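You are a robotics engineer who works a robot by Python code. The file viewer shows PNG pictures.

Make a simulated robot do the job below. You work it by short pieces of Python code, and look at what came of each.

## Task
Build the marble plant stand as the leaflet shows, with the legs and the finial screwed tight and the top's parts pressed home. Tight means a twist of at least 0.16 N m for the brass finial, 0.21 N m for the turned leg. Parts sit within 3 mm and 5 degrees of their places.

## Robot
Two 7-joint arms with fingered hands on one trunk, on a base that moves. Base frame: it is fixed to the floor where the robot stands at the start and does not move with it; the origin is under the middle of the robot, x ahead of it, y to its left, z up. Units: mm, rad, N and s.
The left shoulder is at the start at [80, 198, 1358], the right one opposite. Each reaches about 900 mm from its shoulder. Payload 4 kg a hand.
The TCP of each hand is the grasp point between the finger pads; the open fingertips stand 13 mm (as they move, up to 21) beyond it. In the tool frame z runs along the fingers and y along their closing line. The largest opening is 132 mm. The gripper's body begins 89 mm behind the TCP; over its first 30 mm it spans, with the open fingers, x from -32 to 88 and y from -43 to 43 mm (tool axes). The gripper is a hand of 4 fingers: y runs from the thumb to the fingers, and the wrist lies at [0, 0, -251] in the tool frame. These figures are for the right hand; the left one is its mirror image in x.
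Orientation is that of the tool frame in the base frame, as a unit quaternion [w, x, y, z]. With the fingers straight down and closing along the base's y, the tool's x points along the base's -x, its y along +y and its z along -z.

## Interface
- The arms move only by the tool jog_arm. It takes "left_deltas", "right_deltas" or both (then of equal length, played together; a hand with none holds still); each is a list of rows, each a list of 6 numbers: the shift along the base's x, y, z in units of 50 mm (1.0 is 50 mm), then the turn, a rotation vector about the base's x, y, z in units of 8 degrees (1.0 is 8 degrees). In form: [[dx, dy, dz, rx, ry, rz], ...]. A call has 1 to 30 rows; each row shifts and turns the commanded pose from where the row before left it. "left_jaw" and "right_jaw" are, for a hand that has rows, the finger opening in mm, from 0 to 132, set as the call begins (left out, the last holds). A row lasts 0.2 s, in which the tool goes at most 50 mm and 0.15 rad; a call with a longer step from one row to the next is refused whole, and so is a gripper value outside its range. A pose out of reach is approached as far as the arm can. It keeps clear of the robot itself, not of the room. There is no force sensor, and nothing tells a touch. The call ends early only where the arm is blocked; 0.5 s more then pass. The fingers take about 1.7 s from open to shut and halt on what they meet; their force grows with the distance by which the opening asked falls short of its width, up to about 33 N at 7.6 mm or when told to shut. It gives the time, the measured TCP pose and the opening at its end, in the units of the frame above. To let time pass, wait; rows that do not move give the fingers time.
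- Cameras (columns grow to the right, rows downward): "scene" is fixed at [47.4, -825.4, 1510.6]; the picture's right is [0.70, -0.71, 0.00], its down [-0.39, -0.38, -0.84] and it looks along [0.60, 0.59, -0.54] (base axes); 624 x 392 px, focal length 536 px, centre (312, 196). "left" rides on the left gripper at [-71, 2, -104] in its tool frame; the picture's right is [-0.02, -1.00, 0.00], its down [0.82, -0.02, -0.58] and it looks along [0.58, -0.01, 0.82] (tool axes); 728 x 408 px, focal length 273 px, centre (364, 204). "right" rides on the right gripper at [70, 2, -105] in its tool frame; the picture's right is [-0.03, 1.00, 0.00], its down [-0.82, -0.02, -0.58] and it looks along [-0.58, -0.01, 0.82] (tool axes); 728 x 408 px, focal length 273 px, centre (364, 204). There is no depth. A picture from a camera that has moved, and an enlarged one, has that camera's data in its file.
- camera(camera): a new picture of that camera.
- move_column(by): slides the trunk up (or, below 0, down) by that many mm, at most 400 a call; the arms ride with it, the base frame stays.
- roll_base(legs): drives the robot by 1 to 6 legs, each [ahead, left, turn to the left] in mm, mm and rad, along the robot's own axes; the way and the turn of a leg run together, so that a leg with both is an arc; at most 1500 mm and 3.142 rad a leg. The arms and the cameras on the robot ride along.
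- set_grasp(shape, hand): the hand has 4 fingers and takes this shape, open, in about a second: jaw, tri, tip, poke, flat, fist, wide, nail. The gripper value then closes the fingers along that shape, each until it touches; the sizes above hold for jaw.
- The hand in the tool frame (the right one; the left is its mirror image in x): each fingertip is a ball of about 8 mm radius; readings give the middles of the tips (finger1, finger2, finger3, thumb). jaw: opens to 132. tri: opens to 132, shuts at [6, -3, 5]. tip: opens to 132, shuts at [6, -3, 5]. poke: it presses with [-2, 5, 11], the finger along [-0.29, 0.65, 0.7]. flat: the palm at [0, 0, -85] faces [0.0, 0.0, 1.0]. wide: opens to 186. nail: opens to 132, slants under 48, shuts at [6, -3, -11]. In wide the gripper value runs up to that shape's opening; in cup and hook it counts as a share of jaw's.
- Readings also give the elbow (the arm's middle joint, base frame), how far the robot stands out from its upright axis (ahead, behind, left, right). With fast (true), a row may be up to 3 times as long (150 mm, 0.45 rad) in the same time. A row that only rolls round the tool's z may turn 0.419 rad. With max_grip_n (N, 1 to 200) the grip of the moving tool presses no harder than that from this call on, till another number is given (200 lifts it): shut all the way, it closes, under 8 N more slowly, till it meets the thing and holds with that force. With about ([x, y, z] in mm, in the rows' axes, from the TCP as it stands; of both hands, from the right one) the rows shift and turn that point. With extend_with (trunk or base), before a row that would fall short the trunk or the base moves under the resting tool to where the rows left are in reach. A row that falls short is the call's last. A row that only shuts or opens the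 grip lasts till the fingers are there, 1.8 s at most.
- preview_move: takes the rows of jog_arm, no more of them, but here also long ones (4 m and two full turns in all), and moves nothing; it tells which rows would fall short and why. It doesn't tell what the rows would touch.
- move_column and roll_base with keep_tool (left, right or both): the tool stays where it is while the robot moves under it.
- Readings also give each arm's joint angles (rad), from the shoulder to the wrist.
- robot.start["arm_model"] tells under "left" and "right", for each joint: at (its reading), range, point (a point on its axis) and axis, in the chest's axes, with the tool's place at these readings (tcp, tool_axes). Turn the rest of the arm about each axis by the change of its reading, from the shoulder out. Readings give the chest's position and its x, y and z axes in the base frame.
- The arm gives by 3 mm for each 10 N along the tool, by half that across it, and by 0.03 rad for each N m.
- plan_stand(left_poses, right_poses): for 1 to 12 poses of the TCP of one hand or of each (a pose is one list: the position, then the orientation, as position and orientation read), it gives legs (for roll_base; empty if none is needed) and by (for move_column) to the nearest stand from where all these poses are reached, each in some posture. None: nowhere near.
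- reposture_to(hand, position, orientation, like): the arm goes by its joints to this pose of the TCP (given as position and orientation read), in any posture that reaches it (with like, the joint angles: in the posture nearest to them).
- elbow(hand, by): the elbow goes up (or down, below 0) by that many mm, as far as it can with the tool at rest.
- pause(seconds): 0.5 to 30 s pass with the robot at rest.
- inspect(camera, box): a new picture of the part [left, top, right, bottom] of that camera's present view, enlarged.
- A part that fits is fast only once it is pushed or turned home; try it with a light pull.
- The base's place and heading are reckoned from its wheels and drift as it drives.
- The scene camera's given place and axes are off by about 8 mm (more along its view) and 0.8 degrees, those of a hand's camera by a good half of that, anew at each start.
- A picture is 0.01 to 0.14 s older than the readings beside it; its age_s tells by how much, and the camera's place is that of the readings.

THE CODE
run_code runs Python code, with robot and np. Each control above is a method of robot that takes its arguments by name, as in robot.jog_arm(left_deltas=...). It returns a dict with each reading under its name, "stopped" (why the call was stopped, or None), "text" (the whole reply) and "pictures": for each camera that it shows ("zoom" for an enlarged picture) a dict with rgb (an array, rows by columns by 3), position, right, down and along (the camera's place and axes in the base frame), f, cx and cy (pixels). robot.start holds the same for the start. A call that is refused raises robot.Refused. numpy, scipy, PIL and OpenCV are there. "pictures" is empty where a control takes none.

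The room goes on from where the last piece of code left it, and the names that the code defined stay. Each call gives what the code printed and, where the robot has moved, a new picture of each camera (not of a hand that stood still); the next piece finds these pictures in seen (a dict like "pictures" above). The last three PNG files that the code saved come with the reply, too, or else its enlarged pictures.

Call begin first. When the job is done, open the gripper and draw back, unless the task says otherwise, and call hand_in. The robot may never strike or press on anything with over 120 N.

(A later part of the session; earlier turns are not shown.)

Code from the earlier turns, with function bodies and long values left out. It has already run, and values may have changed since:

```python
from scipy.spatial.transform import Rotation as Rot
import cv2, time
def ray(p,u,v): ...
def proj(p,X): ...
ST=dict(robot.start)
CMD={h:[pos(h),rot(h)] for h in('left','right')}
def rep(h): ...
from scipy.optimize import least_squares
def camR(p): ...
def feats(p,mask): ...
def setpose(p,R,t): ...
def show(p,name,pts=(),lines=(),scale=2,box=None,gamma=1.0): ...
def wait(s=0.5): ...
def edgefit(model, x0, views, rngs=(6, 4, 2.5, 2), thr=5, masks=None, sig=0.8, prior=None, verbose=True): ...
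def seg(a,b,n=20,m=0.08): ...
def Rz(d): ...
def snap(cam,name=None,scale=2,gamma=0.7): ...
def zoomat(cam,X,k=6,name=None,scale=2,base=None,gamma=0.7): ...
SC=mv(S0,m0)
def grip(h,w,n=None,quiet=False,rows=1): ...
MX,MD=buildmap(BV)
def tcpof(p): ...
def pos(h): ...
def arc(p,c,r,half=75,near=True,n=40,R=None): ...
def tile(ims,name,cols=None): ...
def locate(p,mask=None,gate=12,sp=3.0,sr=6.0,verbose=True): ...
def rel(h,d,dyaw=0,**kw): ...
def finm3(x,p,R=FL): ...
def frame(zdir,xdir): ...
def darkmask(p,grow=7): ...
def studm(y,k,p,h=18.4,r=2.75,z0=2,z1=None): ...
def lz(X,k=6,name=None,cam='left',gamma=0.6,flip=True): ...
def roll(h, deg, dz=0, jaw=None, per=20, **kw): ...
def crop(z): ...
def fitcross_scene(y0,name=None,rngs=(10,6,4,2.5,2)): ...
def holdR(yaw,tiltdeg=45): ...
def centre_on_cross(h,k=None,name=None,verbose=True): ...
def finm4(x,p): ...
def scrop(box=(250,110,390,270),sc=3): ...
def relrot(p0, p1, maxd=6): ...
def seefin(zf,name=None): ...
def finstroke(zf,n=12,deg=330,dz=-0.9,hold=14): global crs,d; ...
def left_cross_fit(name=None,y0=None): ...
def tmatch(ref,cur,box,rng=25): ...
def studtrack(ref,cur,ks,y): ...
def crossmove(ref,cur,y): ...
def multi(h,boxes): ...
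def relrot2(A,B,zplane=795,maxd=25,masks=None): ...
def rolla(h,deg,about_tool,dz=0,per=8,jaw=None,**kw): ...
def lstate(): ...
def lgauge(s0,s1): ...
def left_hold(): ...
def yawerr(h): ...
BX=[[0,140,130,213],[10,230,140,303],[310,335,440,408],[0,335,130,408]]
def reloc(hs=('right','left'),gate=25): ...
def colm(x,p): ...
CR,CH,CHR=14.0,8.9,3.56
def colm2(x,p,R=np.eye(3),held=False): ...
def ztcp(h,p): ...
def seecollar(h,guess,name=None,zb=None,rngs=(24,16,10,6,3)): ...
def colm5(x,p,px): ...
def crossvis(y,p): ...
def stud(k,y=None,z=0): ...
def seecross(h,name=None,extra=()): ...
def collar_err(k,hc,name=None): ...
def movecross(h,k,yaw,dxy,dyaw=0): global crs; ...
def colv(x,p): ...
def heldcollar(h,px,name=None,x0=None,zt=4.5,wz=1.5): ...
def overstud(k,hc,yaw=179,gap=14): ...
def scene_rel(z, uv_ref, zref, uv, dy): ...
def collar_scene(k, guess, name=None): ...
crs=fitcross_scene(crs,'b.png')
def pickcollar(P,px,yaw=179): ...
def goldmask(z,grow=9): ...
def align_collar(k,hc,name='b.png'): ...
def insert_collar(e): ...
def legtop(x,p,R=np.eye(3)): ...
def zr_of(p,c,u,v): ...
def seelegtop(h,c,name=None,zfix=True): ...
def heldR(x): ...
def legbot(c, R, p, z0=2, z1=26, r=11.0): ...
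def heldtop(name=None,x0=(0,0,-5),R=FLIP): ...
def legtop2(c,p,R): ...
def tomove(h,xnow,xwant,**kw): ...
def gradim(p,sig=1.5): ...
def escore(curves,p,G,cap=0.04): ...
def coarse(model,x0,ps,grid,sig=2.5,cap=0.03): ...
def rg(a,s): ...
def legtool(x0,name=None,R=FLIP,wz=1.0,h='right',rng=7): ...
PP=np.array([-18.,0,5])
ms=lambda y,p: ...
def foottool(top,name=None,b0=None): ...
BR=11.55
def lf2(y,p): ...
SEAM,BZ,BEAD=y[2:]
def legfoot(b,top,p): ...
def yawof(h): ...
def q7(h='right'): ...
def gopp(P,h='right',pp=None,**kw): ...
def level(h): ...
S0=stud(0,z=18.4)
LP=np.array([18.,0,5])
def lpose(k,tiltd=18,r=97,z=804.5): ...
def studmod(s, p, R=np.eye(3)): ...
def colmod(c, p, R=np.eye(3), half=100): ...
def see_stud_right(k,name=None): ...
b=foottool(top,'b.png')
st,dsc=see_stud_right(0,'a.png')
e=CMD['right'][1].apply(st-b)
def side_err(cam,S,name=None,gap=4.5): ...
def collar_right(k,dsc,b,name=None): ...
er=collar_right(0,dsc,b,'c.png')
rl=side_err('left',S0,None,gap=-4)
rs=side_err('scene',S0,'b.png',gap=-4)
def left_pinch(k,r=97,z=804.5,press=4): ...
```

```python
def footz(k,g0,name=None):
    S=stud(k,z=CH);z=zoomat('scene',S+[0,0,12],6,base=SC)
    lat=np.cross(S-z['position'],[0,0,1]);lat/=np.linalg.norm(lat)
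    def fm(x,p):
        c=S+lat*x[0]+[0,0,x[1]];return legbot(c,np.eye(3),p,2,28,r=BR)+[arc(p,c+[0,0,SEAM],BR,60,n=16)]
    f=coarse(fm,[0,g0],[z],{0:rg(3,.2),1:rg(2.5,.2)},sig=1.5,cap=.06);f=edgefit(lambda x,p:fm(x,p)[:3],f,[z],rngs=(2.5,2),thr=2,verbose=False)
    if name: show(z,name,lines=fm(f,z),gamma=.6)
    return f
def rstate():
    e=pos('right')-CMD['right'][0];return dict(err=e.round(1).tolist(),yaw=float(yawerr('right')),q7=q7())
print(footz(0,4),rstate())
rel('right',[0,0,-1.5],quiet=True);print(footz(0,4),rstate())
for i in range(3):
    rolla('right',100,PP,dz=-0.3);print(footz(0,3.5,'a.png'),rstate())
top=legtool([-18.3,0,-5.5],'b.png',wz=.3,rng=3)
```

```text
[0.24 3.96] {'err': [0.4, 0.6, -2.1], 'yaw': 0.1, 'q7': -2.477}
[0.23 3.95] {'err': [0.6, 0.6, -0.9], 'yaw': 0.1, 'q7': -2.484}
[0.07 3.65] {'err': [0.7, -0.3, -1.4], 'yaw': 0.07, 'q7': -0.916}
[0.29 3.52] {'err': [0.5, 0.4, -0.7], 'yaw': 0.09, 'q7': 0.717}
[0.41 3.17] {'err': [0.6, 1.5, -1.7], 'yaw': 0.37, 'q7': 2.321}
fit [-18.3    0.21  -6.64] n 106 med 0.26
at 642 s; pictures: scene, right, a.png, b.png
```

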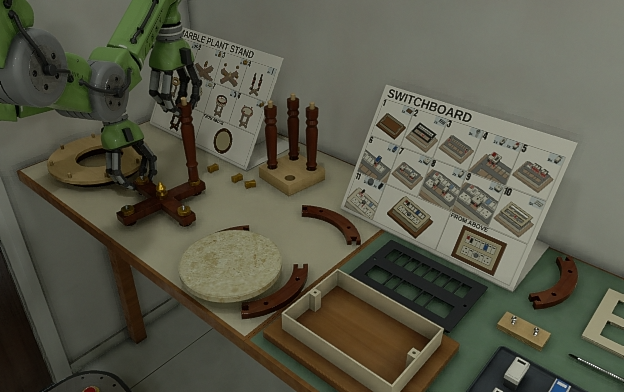

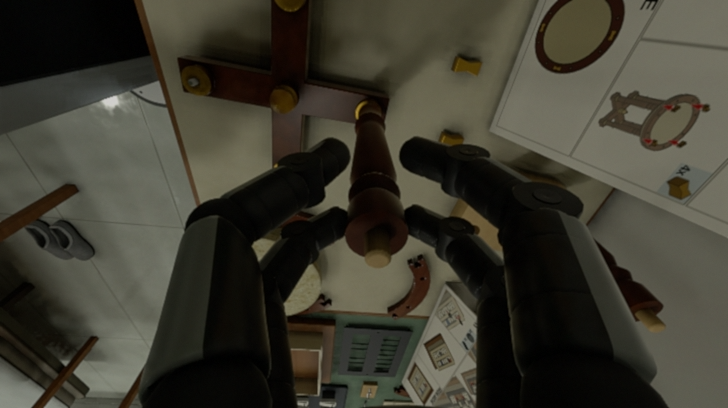

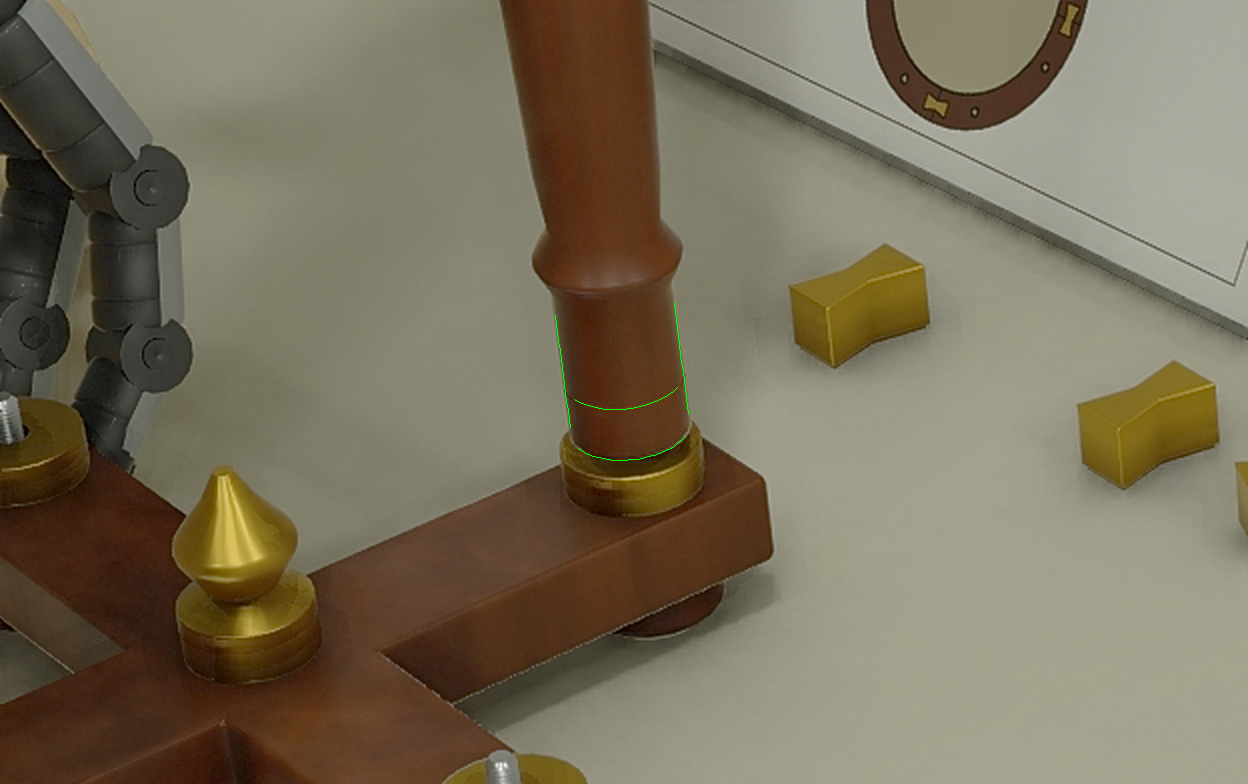

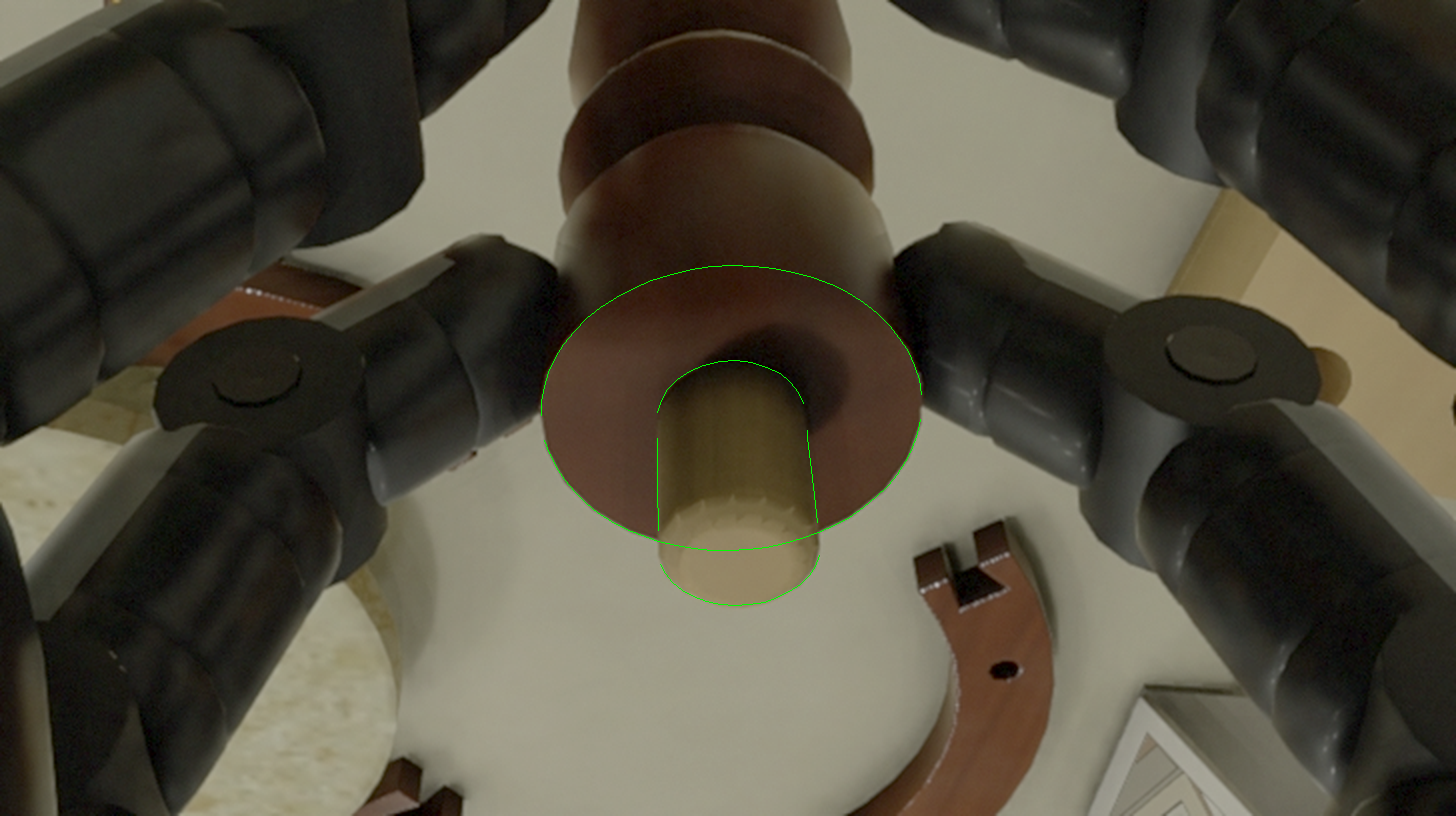

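```python
def rewind(deg,name=None,jaw=21,zt=-5.5):
    grip('right',42,quiet=True);wait(.5)
    x=legtool([-18,0,zt],None,wz=.5,rng=4);tomove('right',x,[-18,0,zt])
    if deg: rolla('right',-deg,PP,per=8.4)
    x=legtool([-18,0,zt],None,wz=.5,rng=4);tomove('right',x,[-18,0,zt])
    if np.hypot(x[0]+18,x[1])>1.2:
        x=legtool([-18,0,zt],None,wz=.5,rng=4);tomove('right',x,[-18,0,zt])
    grip('right',jaw,quiet=True);wait(1.2)
    return legtool([-18,0,zt],name,wz=.5,rng=4)
g=3.2
for s in range(2):
    rewind(310);rel('right',[0,0,-1],quiet=True);print(rstate())
    for i in range(3):
        rolla('right',310/3,PP,dz=-0.3);g=footz(0,g-.3,'a.png')[1];print(g,rstate())
top=legtool([-18.3,0,-5.5],'b.png',wz=.3,rng=3)
```

```text
fit [-18.21   0.38  -7.19] n 105 med 0.24
fit [-17.06   0.54  -4.95] n 105 med 0.25
fit [-18.18   0.06  -4.8 ] n 109 med 0.25
{'err': [-0.6, 0.1, -0.2], 'yaw': 0.07, 'q7': -2.646}
3.344026228326757 {'err': [0.9, -0.1, -0.1], 'yaw': 0.27, 'q7': -1.005}
3.6081619867040233 {'err': [-0.7, 1.4, -0.0], 'yaw': 0.03, 'q7': 0.667}
3.124424604504889 {'err': [0.7, 0.8, -0.6], 'yaw': 0.12, 'q7': 2.344}
fit [-17.87  -0.39  -7.75] n 108 med 0.24
fit [-17.37   0.83  -4.33] n 103 med 0.25
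fit [-17.44   0.06  -4.9 ] n 107 med 0.23
{'err': [0.5, 0.8, 0.0], 'yaw': 0.07, 'q7': -2.646}
2.567806774223674 {'err': [0.2, 0.6, -1.0], 'yaw': 0.11, 'q7': -0.997}
-0.18714032574703127 {'err': [-0.3, 1.3, -0.6], 'yaw': 0.03, 'q7': 0.675}
-0.2073165740712545 {'err': [0.5, 1.9, -0.3], 'yaw': -0.05, 'q7': 2.419}
fit [-17.32  -0.05  -5.74] n 106 med 0.22
at 690 s; pictures: scene, a.png, b.png
```

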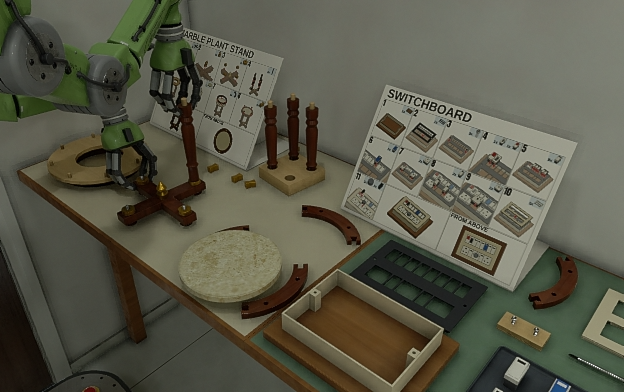

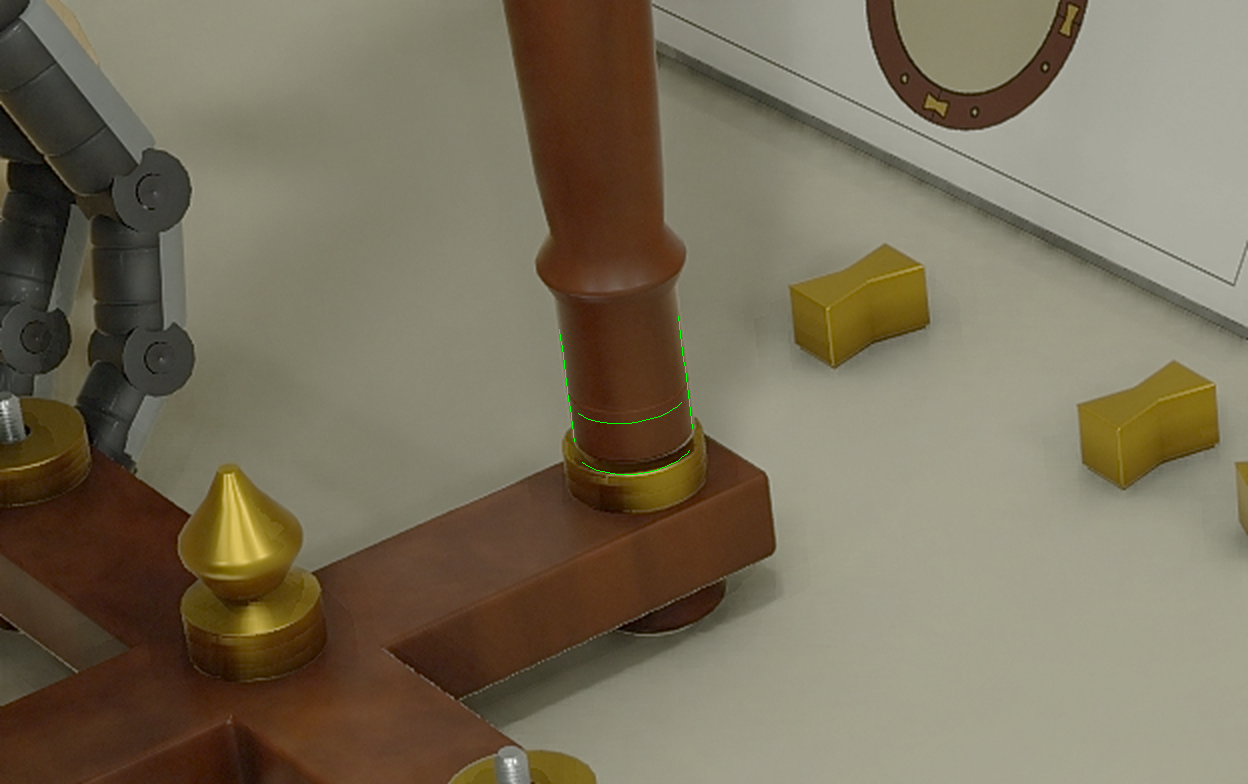

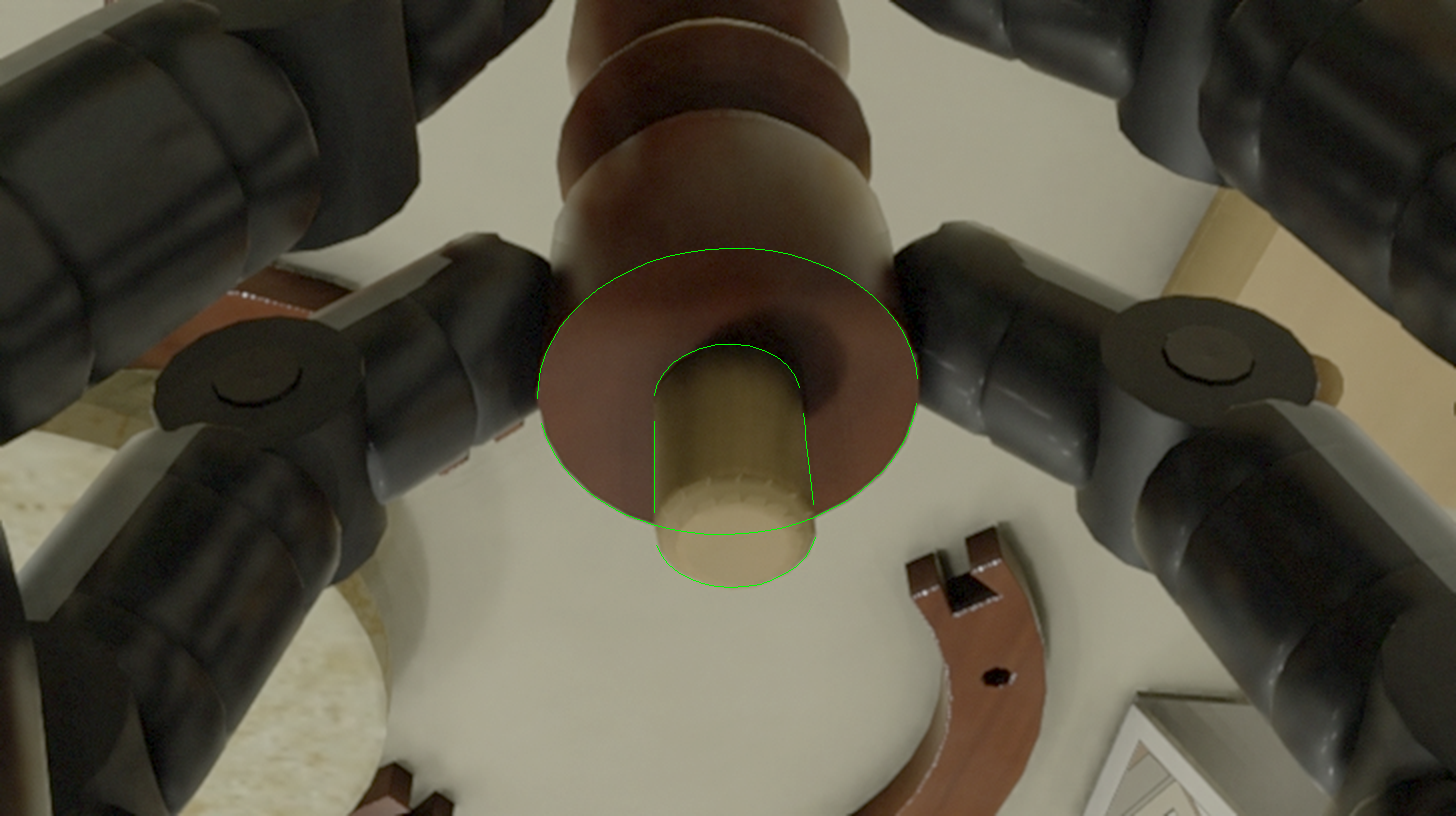

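```python
def gapfit(k,g0,name=None,rng=.9):
    S=stud(k,z=CH);z=zoomat('scene',S+[0,0,12],6,base=SC)
    lat=np.cross(S-z['position'],[0,0,1]);lat/=np.linalg.norm(lat)
    def cm(x,p):
        c=S+lat*x[0]+[0,0,x[1]];return [arc(p,c-[0,0,CH],CR,70,n=30)]+[seg(c+lat*q*CR-[0,0,1],c+lat*q*CR-[0,0,8],8,0) for q in(-1,1)]
    c=coarse(cm,[0,0],[z],{0:rg(4,.2),1:rg(3,.2)},sig=1.5,cap=.08);c=edgefit(cm,c,[z],rngs=(2.5,2),thr=2,verbose=False)
    def fm(x,p):
        c=S+lat*x[0]+[0,0,x[1]];return legbot(c,np.eye(3),p,2,28,r=BR)[1:]+[arc(p,c+[0,0,NECK],BR,60,n=20)]
    f=coarse(fm,[c[0],c[1]+g0],[z],{0:rg(1.6,.2),1:rg(rng,.1)},sig=1.5,cap=.08);f=edgefit(fm,f,[z],rngs=(2,),thr=2,verbose=False)
    if name: show(z,name,lines=fm(f,z)+cm(c,z)+[arc(z,S+lat*f[0]+[0,0,f[1]],BR,60,n=20)],gamma=.6,scale=4,box=None)
    return f[1]-c[1],c
NECK=34.5
print(gapfit(0,1.5,'a.png',rng=2))
from PIL import Image
im=Image.open('a.png');W,H=im.size;im.crop((W//2-300,H//2-350,W//2+300,H//2+330)).resize((1200,1360)).save('a.png')
```

```text
(np.float64(3.8275273287366347), array([0.75, 1.02]))
at 690 s; pictures: a.png
```

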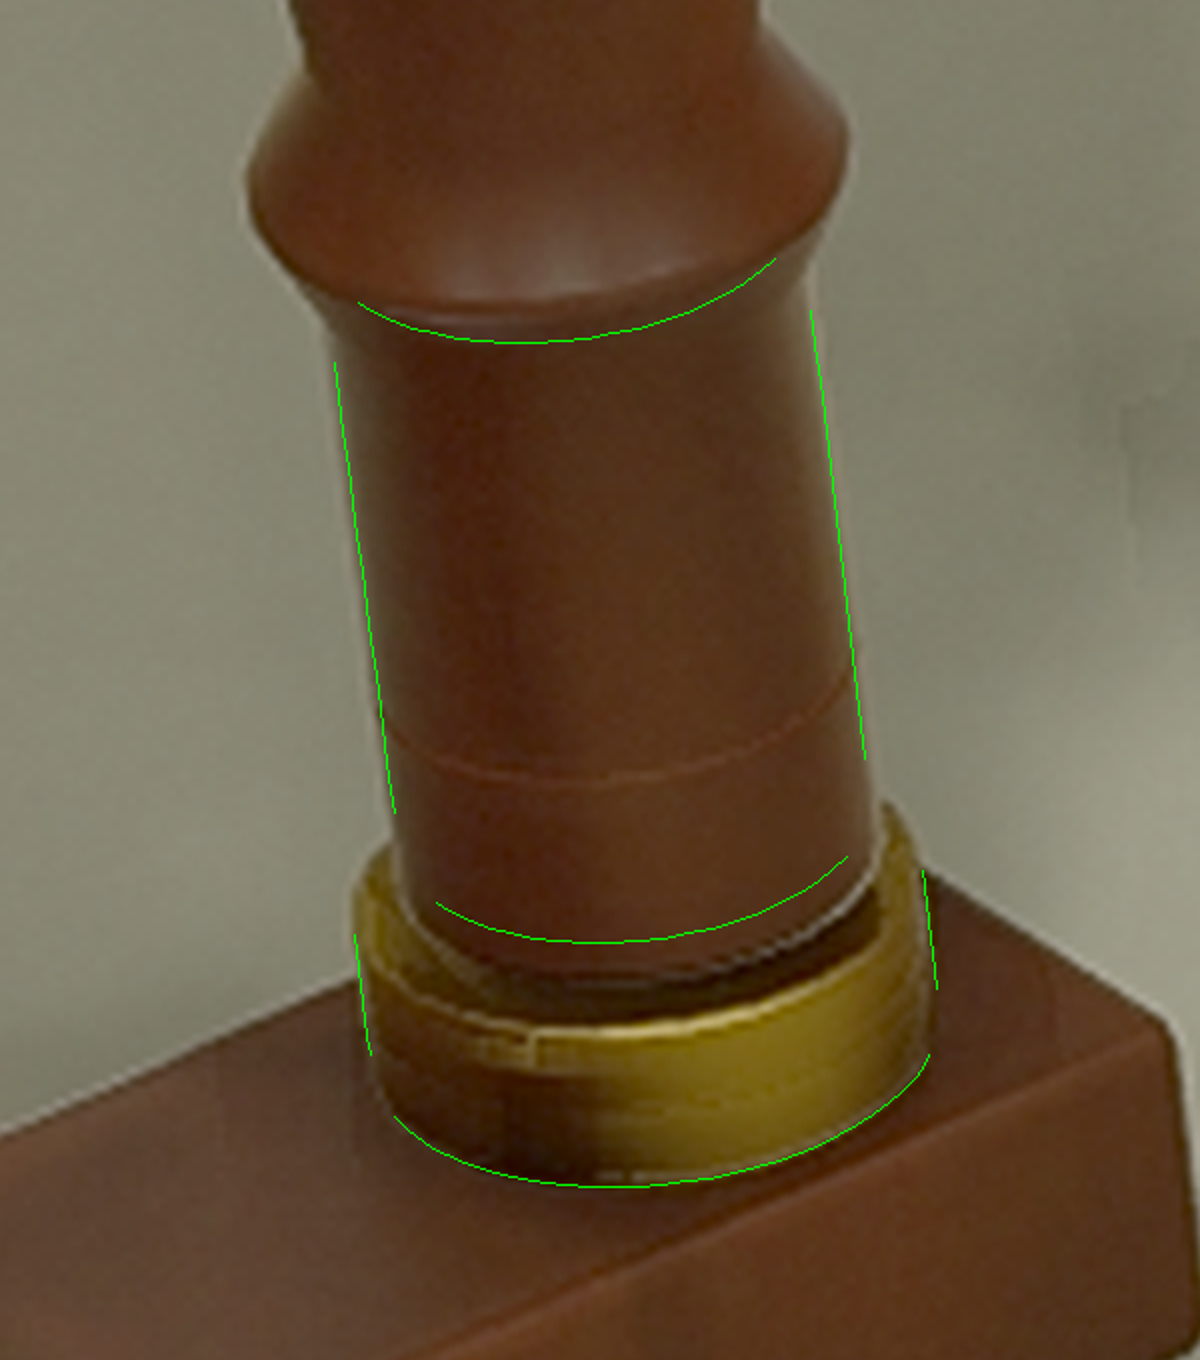

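```python
def gapfit(k,g0,name=None,rng=1.2):
    S=stud(k,z=CH);z=zoomat('scene',S+[0,0,16],6,base=SC)
    lat=np.cross(S-z['position'],[0,0,1]);lat/=np.linalg.norm(lat)
    def cm(x,p):
        c=S+lat*x[0]+[0,0,x[1]];return [arc(p,c-[0,0,CH],CR-.15,70,n=30)]+[seg(c+lat*q*(CR-.15)-[0,0,1],c+lat*q*(CR-.15)-[0,0,8],8,0) for q in(-1,1)]
    c=coarse(cm,[0,0],[z],{0:rg(4,.2),1:rg(3,.2)},sig=1.5,cap=.08);c=edgefit(cm,c,[z],rngs=(2.5,2),thr=2,verbose=False)
    def fm(x,p):
        c=S+lat*x[0]+[0,0,x[1]];L=lambda q,r0,z0,r1,z1:seg(c+lat*q*r0+[0,0,z0],c+lat*q*r1+[0,0,z1],10,0.1)
        return legbot(c,np.eye(3),p,2,28,r=BR)[1:]+[arc(p,c+[0,0,BZ],BEAD,100,n=36)]+[L(q,BEAD-.3,BZ+2.5,11.4,BZ+8.5) for q in(-1,1)]
    f=coarse(fm,[c[0],c[1]+g0],[z],{0:rg(1.6,.2),1:rg(rng,.1)},sig=1.5,cap=.08);f=edgefit(fm,f,[z],rngs=(2,),thr=2,verbose=False)
    if name:
        im=show(z,None,lines=fm(f,z)+cm(c,z)+[arc(z,S+lat*f[0]+[0,0,f[1]],BR,60,n=20)],gamma=.6,scale=4);W,H=im.size;im.crop((W//2-400,H//2-400,W//2+400,H//2+400)).save(name)
    return round(f[1]-c[1],2),c.round(2)
print(gapfit(0,1.5,'a.png',rng=2))
rewind(310);rel('right',[0,0,-1],quiet=True);print(rstate())
g=1.6
for i in range(5):
    rolla('right',62,PP,dz=-0.18);g,c=gapfit(0,g-.15,'b.png');r_=rstate();print(g,c,r_)
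    if r_['yaw']>0.45 or g<0.3: break
```

```text
(np.float64(0.27), array([0.85, 0.98]))
fit [-17.04  -0.4   -7.54] n 107 med 0.26
fit [-17.65   0.84  -4.31] n 102 med 0.25
fit [-18.81   0.17  -4.91] n 108 med 0.26
{'err': [0.9, 2.4, 0.6], 'yaw': 0.17, 'q7': -2.641}
0.11 [0.73 0.77] {'err': [0.7, 0.3, 0.3], 'yaw': -0.01, 'q7': -1.656}
at 706 s; pictures: scene, right, a.png, b.png
```

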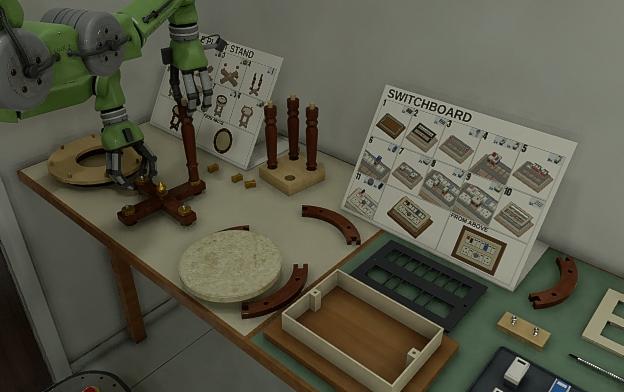

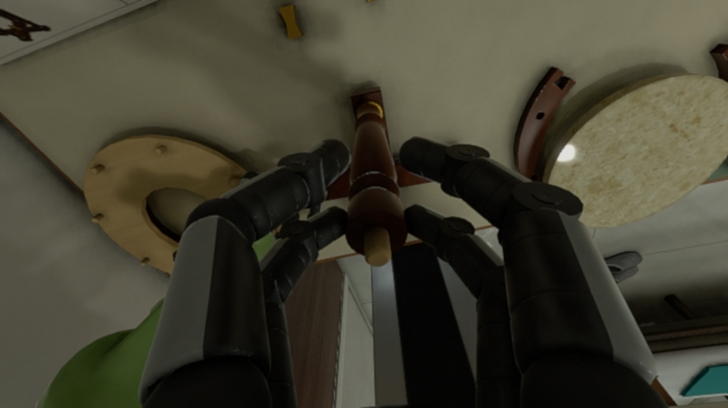

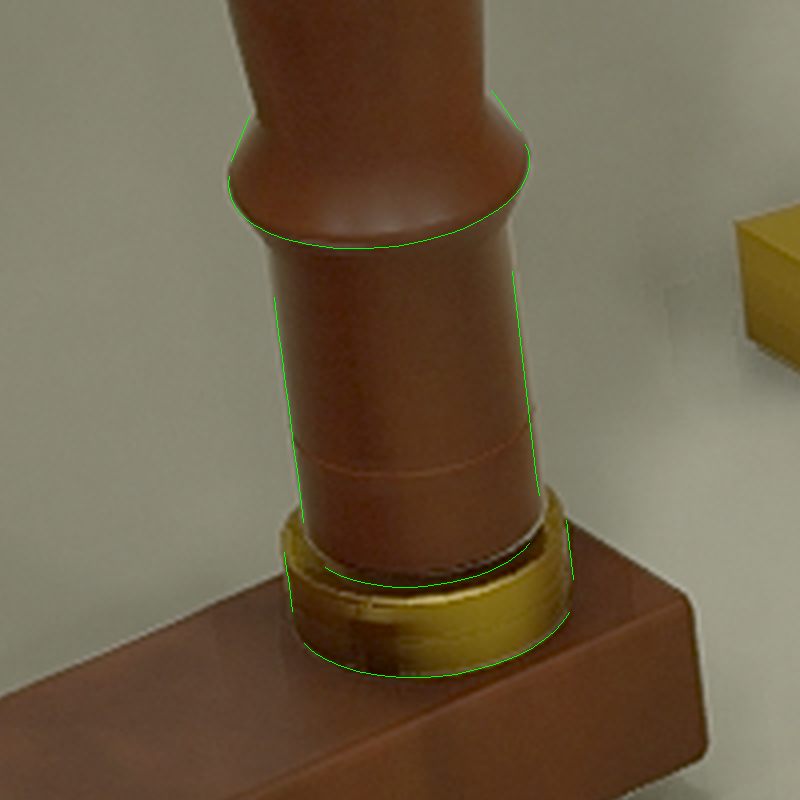

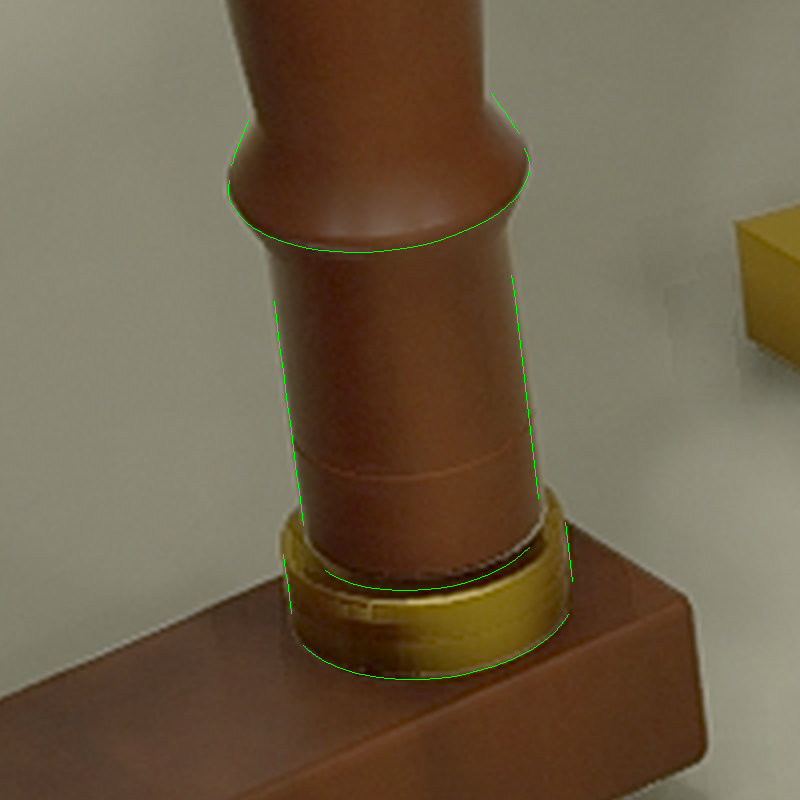

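```python
GOFF=1.3
def screw_on(k,g,step=40,maxn=30,glim=-9):
    for i in range(maxn):
        if q7()+np.radians(step)>2.75:
            rewind(300);rel('right',[0,0,-1],quiet=True)
        rolla('right',step,PP,dz=-step/360);gg,c=gapfit(k,g-GOFF-.1,'b.png');g=gg+GOFF;r_=rstate();print(round(g,2),c,r_)
        if r_['yaw']>0.42 or g<glim: break
    return g
g=screw_on(0,1.4,maxn=18)
top=legtool([-18.3,0,-5.5],'a.png',wz=.3,rng=4)
```

```text
1.27 [0.7  1.11] {'err': [0.8, -0.5, 0.6], 'yaw': -0.04, 'q7': -1.014}
1.11 [1.06 2.49] {'err': [1.9, 0.4, 0.1], 'yaw': -0.05, 'q7': -0.372}
0.96 [1.27 2.28] {'err': [0.1, 1.4, 0.2], 'yaw': 0.02, 'q7': 0.281}
0.72 [1.48 2.33] {'err': [0.2, 1.2, -0.4], 'yaw': 0.19, 'q7': 0.939}
0.69 [1.71 2.36] {'err': [0.1, 2.4, 0.3], 'yaw': 0.28, 'q7': 1.6}
0.65 [2.28 1.87] {'err': [0.6, 3.5, -0.3], 'yaw': 0.05, 'q7': 2.293}
fit [-19.07  -0.1   -6.38] n 108 med 0.26
fit [-16.84  -0.21  -3.89] n 107 med 0.33
fit [-17.83   0.22  -5.7 ] n 108 med 0.26
0.55 [1.97 1.57] {'err': [-0.0, 0.7, 2.4], 'yaw': 0.19, 'q7': -1.96}
0.42 [1.82 1.59] {'err': [0.4, -0.4, 0.9], 'yaw': -0.08, 'q7': -1.323}
0.35 [1.54 1.79] {'err': [0.4, -0.2, 1.6], 'yaw': 0.21, 'q7': -0.689}
0.25 [1.64 2.18] {'err': [1.1, 1.0, 1.3], 'yaw': -0.11, 'q7': -0.035}
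0.08 [1.66 2.24] {'err': [0.0, 1.7, 0.2], 'yaw': 0.32, 'q7': 0.614}
-0.04 [1.66 2.21] {'err': [0.2, 1.8, 1.3], 'yaw': 0.22, 'q7': 1.283}
-0.04 [1.64 2.1 ] {'err': [-0.1, 1.6, 0.4], 'yaw': 0.42, 'q7': 1.965}
-0.11 [1.81 1.77] {'err': [-0.4, 1.0, 2.2], 'yaw': 0.92, 'q7': 2.621}
fit [-17.68   0.09  -6.14] n 100 med 0.28
at 741 s; pictures: scene, right, b.png, a.png
```

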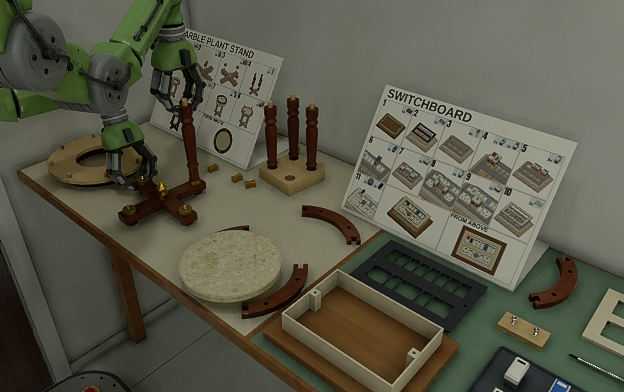

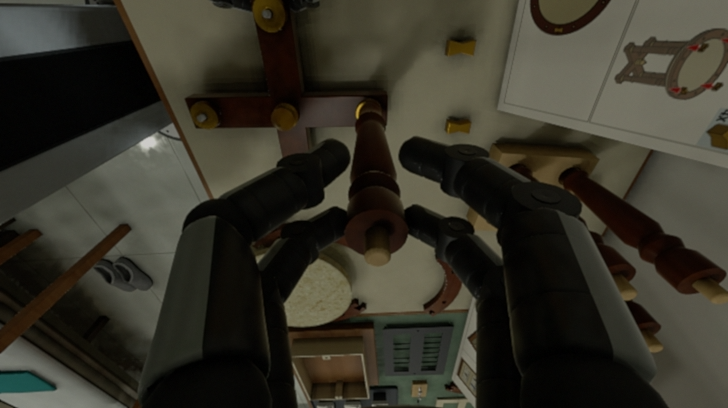

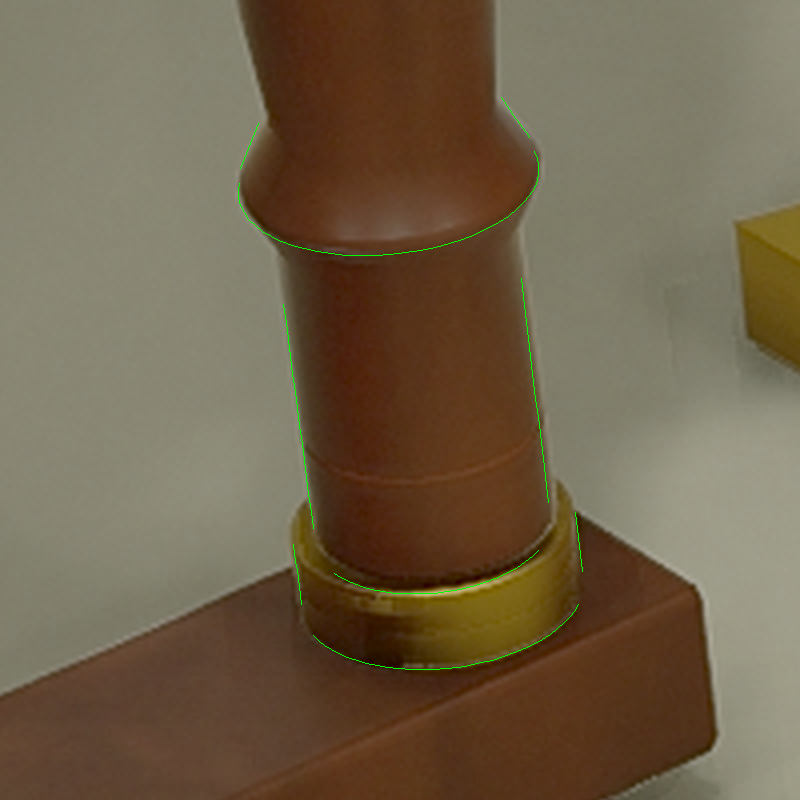

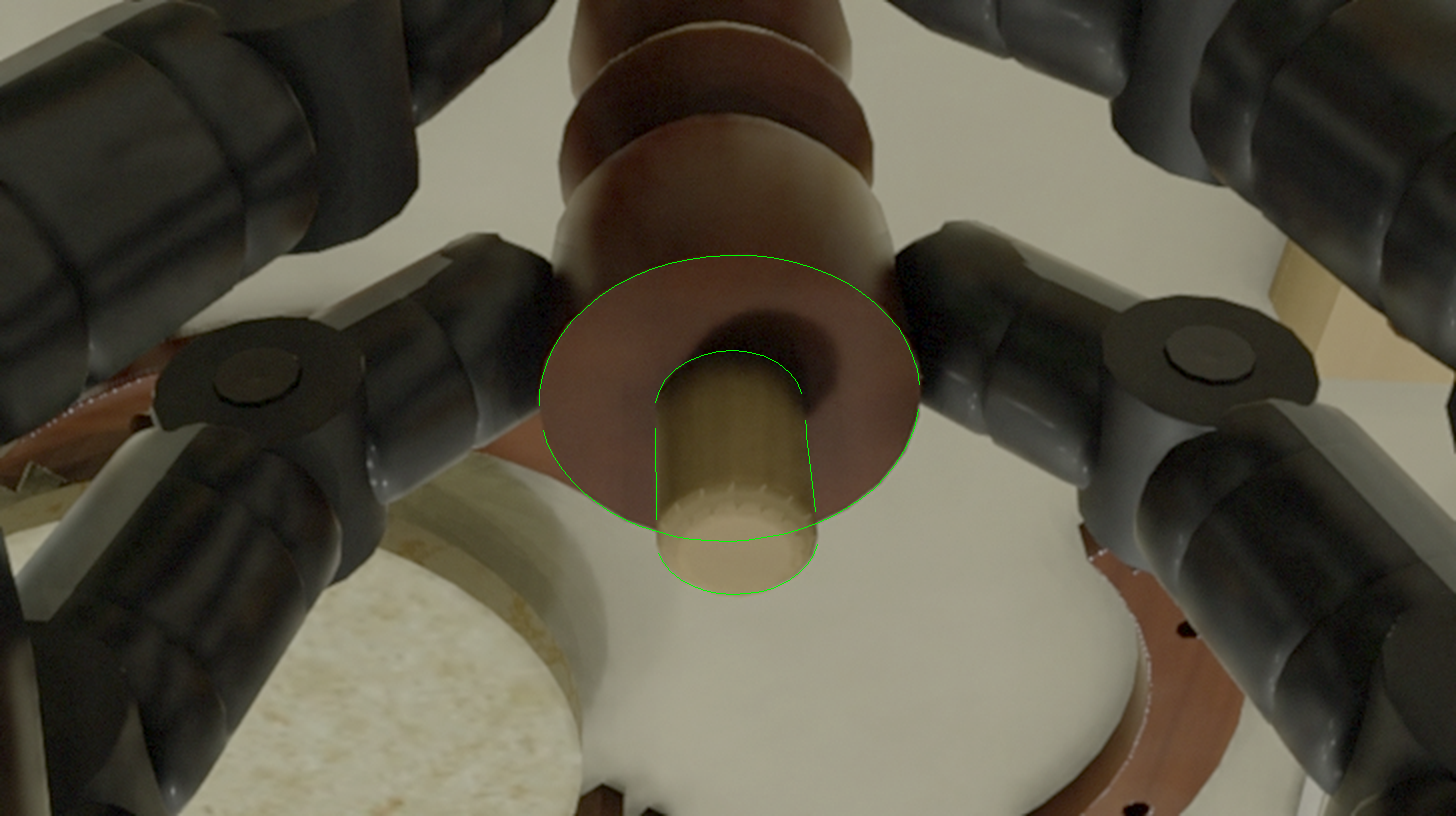

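```python
print(BX)
BX2=[[0,0,240,135],[488,0,728,135],[244,0,484,135],[0,135,150,220],[590,135,728,215]]
def springback(name=None):
    A=multi('right',BX2);y0=yawerr('right')
    grip('right',42,quiet=True);wait(1.5)
    B=multi('right',BX2);y1=yawerr('right')
    v,sd,n,e=relrot2(A,B,zplane=795);print('yawerr',y0,y1,'visual',v,sd,n,e,'-> N m',-v[5]*1e-3/0.03)
    if name: tile([show(p,None,scale=1,gamma=.6) for p in A+B[:1]],name,3)
    return -v[5]*1e-3/0.03
tq=springback('a.png')
y=fitcross_scene(crs,'c.png')
```

```text
[[0, 140, 130, 213], [10, 230, 140, 303], [310, 335, 440, 408], [0, 335, 130, 408]]
yawerr 0.92 0.11 visual [ -1.68   2.54   2.11  -6.92 -16.43 -23.62] [0.25 0.74 0.21 3.26 0.89 0.8 ] 27 0.889880049058316 -> N m 0.7872541885877683
fit [554.94 145.13  -0.07] n 137 med 0.28
at 743 s; pictures: scene, right, c.png
```

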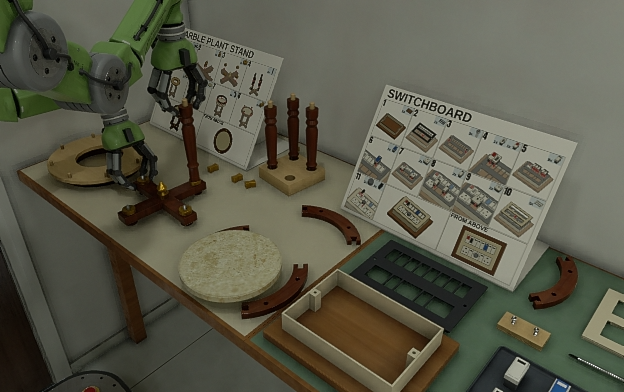

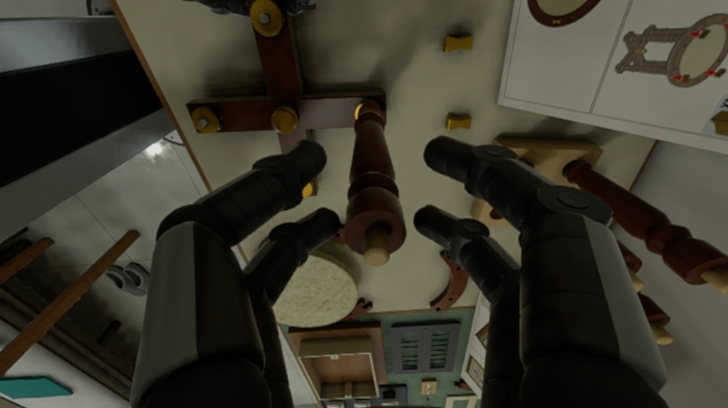

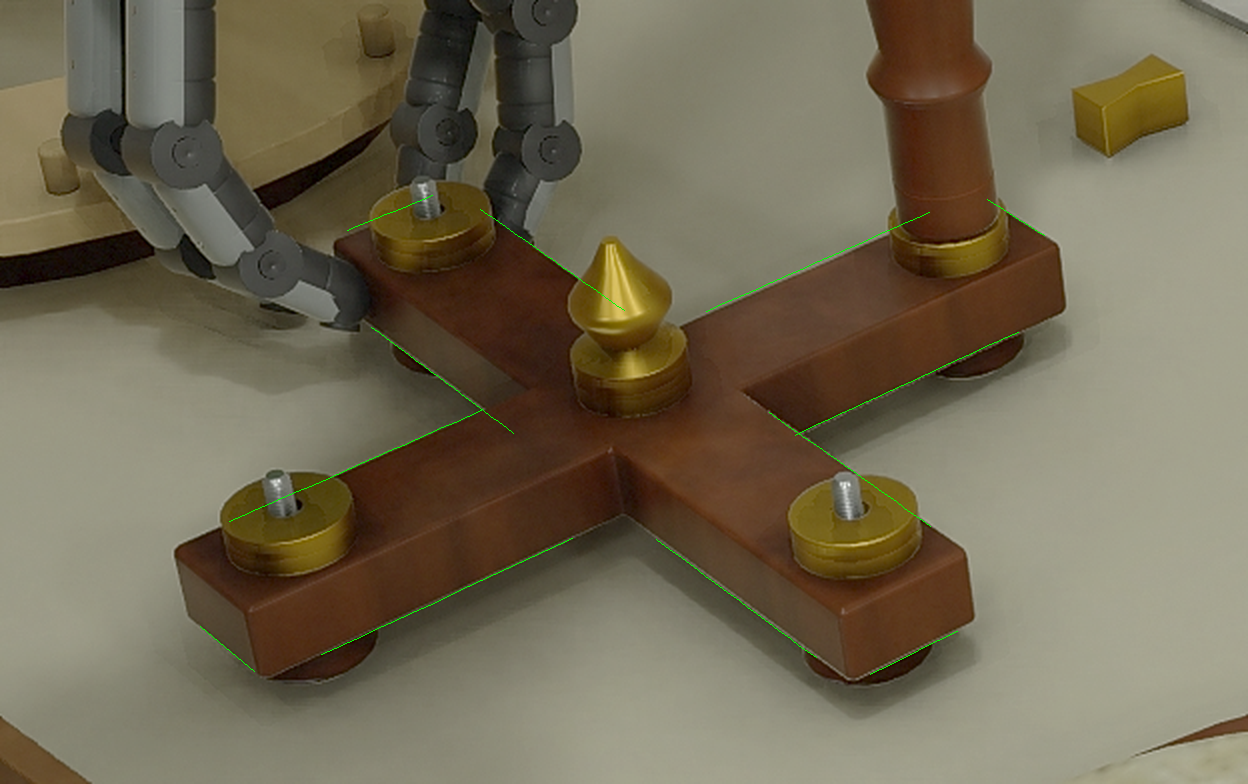

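```python
def confirm(k,back=60,steps=(8,8,6)):
    rewind(back);y0=yawerr('right');rel('right',[0,0,-1.5],quiet=True);y1=yawerr('right');ys=[]
    for s_ in steps:
        rolla('right',s_,PP,per=4);ys.append(float(yawerr('right')))
    g=gapfit(k,-GOFF)[0]+GOFF
    grip('right',42,quiet=True);wait(1.5);y2=yawerr('right')
    print('free',y0,y1,y2,'loaded',ys,'-> N m',np.radians(np.mean(ys[-2:])-np.mean([y0,y1,y2]))/0.03,'gap',g)
confirm(0)
y=fitcross_scene(crs,'c.png')
```

```text
fit [-18.88  -0.2   -5.28] n 105 med 0.25
fit [-17.03  -0.18  -6.47] n 107 med 0.2
fit [-17.47  -0.23  -4.6 ] n 104 med 0.24
free 0.03 0.14 0.11 loaded [0.2, 0.32, 0.37] -> N m 0.14641373169507987 gap 0.040000000000000036
fit [554.77 145.12   0.05] n 140 med 0.33
at 756 s; pictures: scene, right, c.png
```

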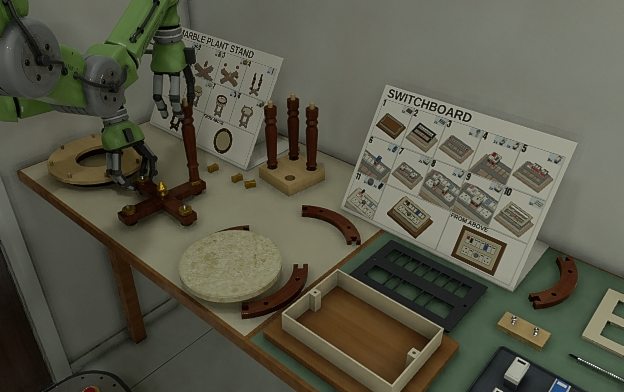

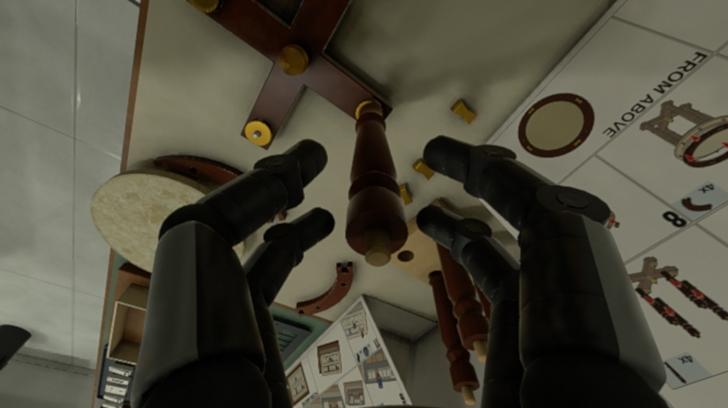

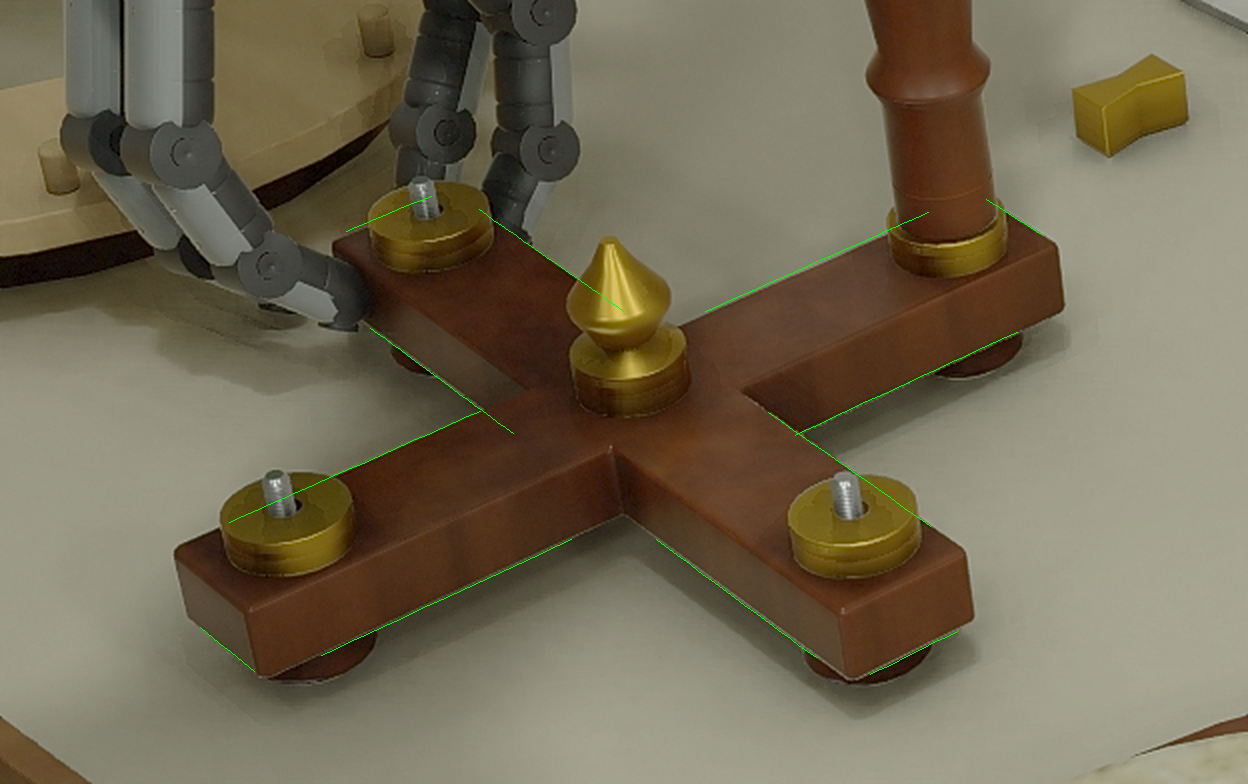

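```python
def handmask(p):
    m=np.ones(p['rgb'].shape[:2],np.uint8)
    cv2.fillPoly(m,[np.array([[120,408],[135,220],[190,170],[290,125],[345,120],[345,85],[400,85],[400,120],[460,120],[570,160],[630,210],[690,408]])],0)
    return m
def vg_ref(h='right'):
    p=snap(h);mk=handmask(p);q,v=locate(p,mk,sp=4,sr=10,verbose=False)
    kp,des=feats(p,mk);ok=((MX-q['position'])@q['along']>30);X=MX[ok];uv=proj(q,X);D=MD[ok]
    d2=((kp[:,None,:]-uv[None])**2).sum(-1);sim=des@D.T;sim[d2>9]=0;j=sim.argmax(1);good=sim.max(1)>0.85
    kp=kp[good];dep=np.linalg.norm(X[j[good]]-q['position'],axis=1)
    X=np.array([ray(q,*u)[0]+ray(q,*u)[1]/np.linalg.norm(ray(q,*u)[1])*d for u,d in zip(kp,dep)])
    return dict(q=q,kp=kp,X=X,cmd=(CMD[h][0].copy(),CMD[h][1]))
def vg(ref,p=None,h='right'):
    p=snap(h) if p is None else p;q=ref['q']
    g0=cv2.cvtColor(q['rgb'],cv2.COLOR_RGB2GRAY);g1=cv2.cvtColor(p['rgb'],cv2.COLOR_RGB2GRAY)
    g1=np.clip(g1*(np.median(g0)/np.median(g1)),0,255).astype(np.uint8)
    k0=(ref['kp']-.5).astype(np.float32)[:,None];k1,st,err=cv2.calcOpticalFlowPyrLK(g0,g1,k0,None,winSize=(15,15),maxLevel=2)
    ok=st[:,0]>0;k1=k1[ok,0]+.5;X=ref['X'][ok];c=tcpof(q)[0];R=camR(q)
    def f(v):
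        dR=Rot.from_rotvec(v[3:]*1e-3);w=dict(q);setpose(w,dR.as_matrix()@R,c+v[:3]+dR.apply(q['position']-c));return (proj(w,X)-k1).ravel()/.15
    s=least_squares(f,np.zeros(6),loss='soft_l1');s=least_squares(f,s.x,loss='cauchy')
    sd=np.sqrt(np.diag(np.linalg.inv(s.jac.T@s.jac)))
    return s.x,sd[5],int((np.abs(s.fun).reshape(-1,2).max(1)<3).sum())
def tighten(k,back=30,steps=(8,8,8),jaw=0,push=1.5):
    rewind(back,jaw=jaw);wait(.8);print(ST['right_fingertips']);rel('right',[0,0,-push],quiet=True);ys=[float(yawerr('right'))]
    for s_ in steps:
        rolla('right',s_,PP,per=4);ys.append(float(yawerr('right')))
    x=legtool([-18,0,-6],'a.png',wz=.5,rng=5)
    ref=vg_ref();grip('right',42,quiet=True);wait(1.5);y2=yawerr('right');v,sd,n=vg(ref)
    ty=CMD['right'][1].inv().apply(v[:3])
    print('yawerr',ys,'free',y2,'visual',v,sd,n,'-> N m',round(-v[5]/30,3),'tool shift',ty,'gap',gapfit(k,-GOFF)[0]+GOFF)
tighten(0)
```

```text
fit [-17.79   0.23  -6.16] n 102 med 0.25
fit [-17.89  -0.68  -6.36] n 101 med 0.26
fit [-17.32   0.45  -5.62] n 106 med 0.26
[[17.7, 4.5, 4.2], [-17.7, 19.9, 4.1], [-18.6, -19.0, 4.6], [19.3, -4.1, 4.4]]
fit [-17.55   0.08  -5.85] n 102 med 0.24
yawerr [0.06, 0.75, 0.81, 0.83] free 0.11 visual [  0.67   0.36  -0.54   1.78   0.95 -13.53] 0.26244027731643443 74 -> N m 0.451 tool shift [-0.2   0.74  0.54] gap 0.17999999999999994
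at 776 s; pictures: scene, right, a.png
```

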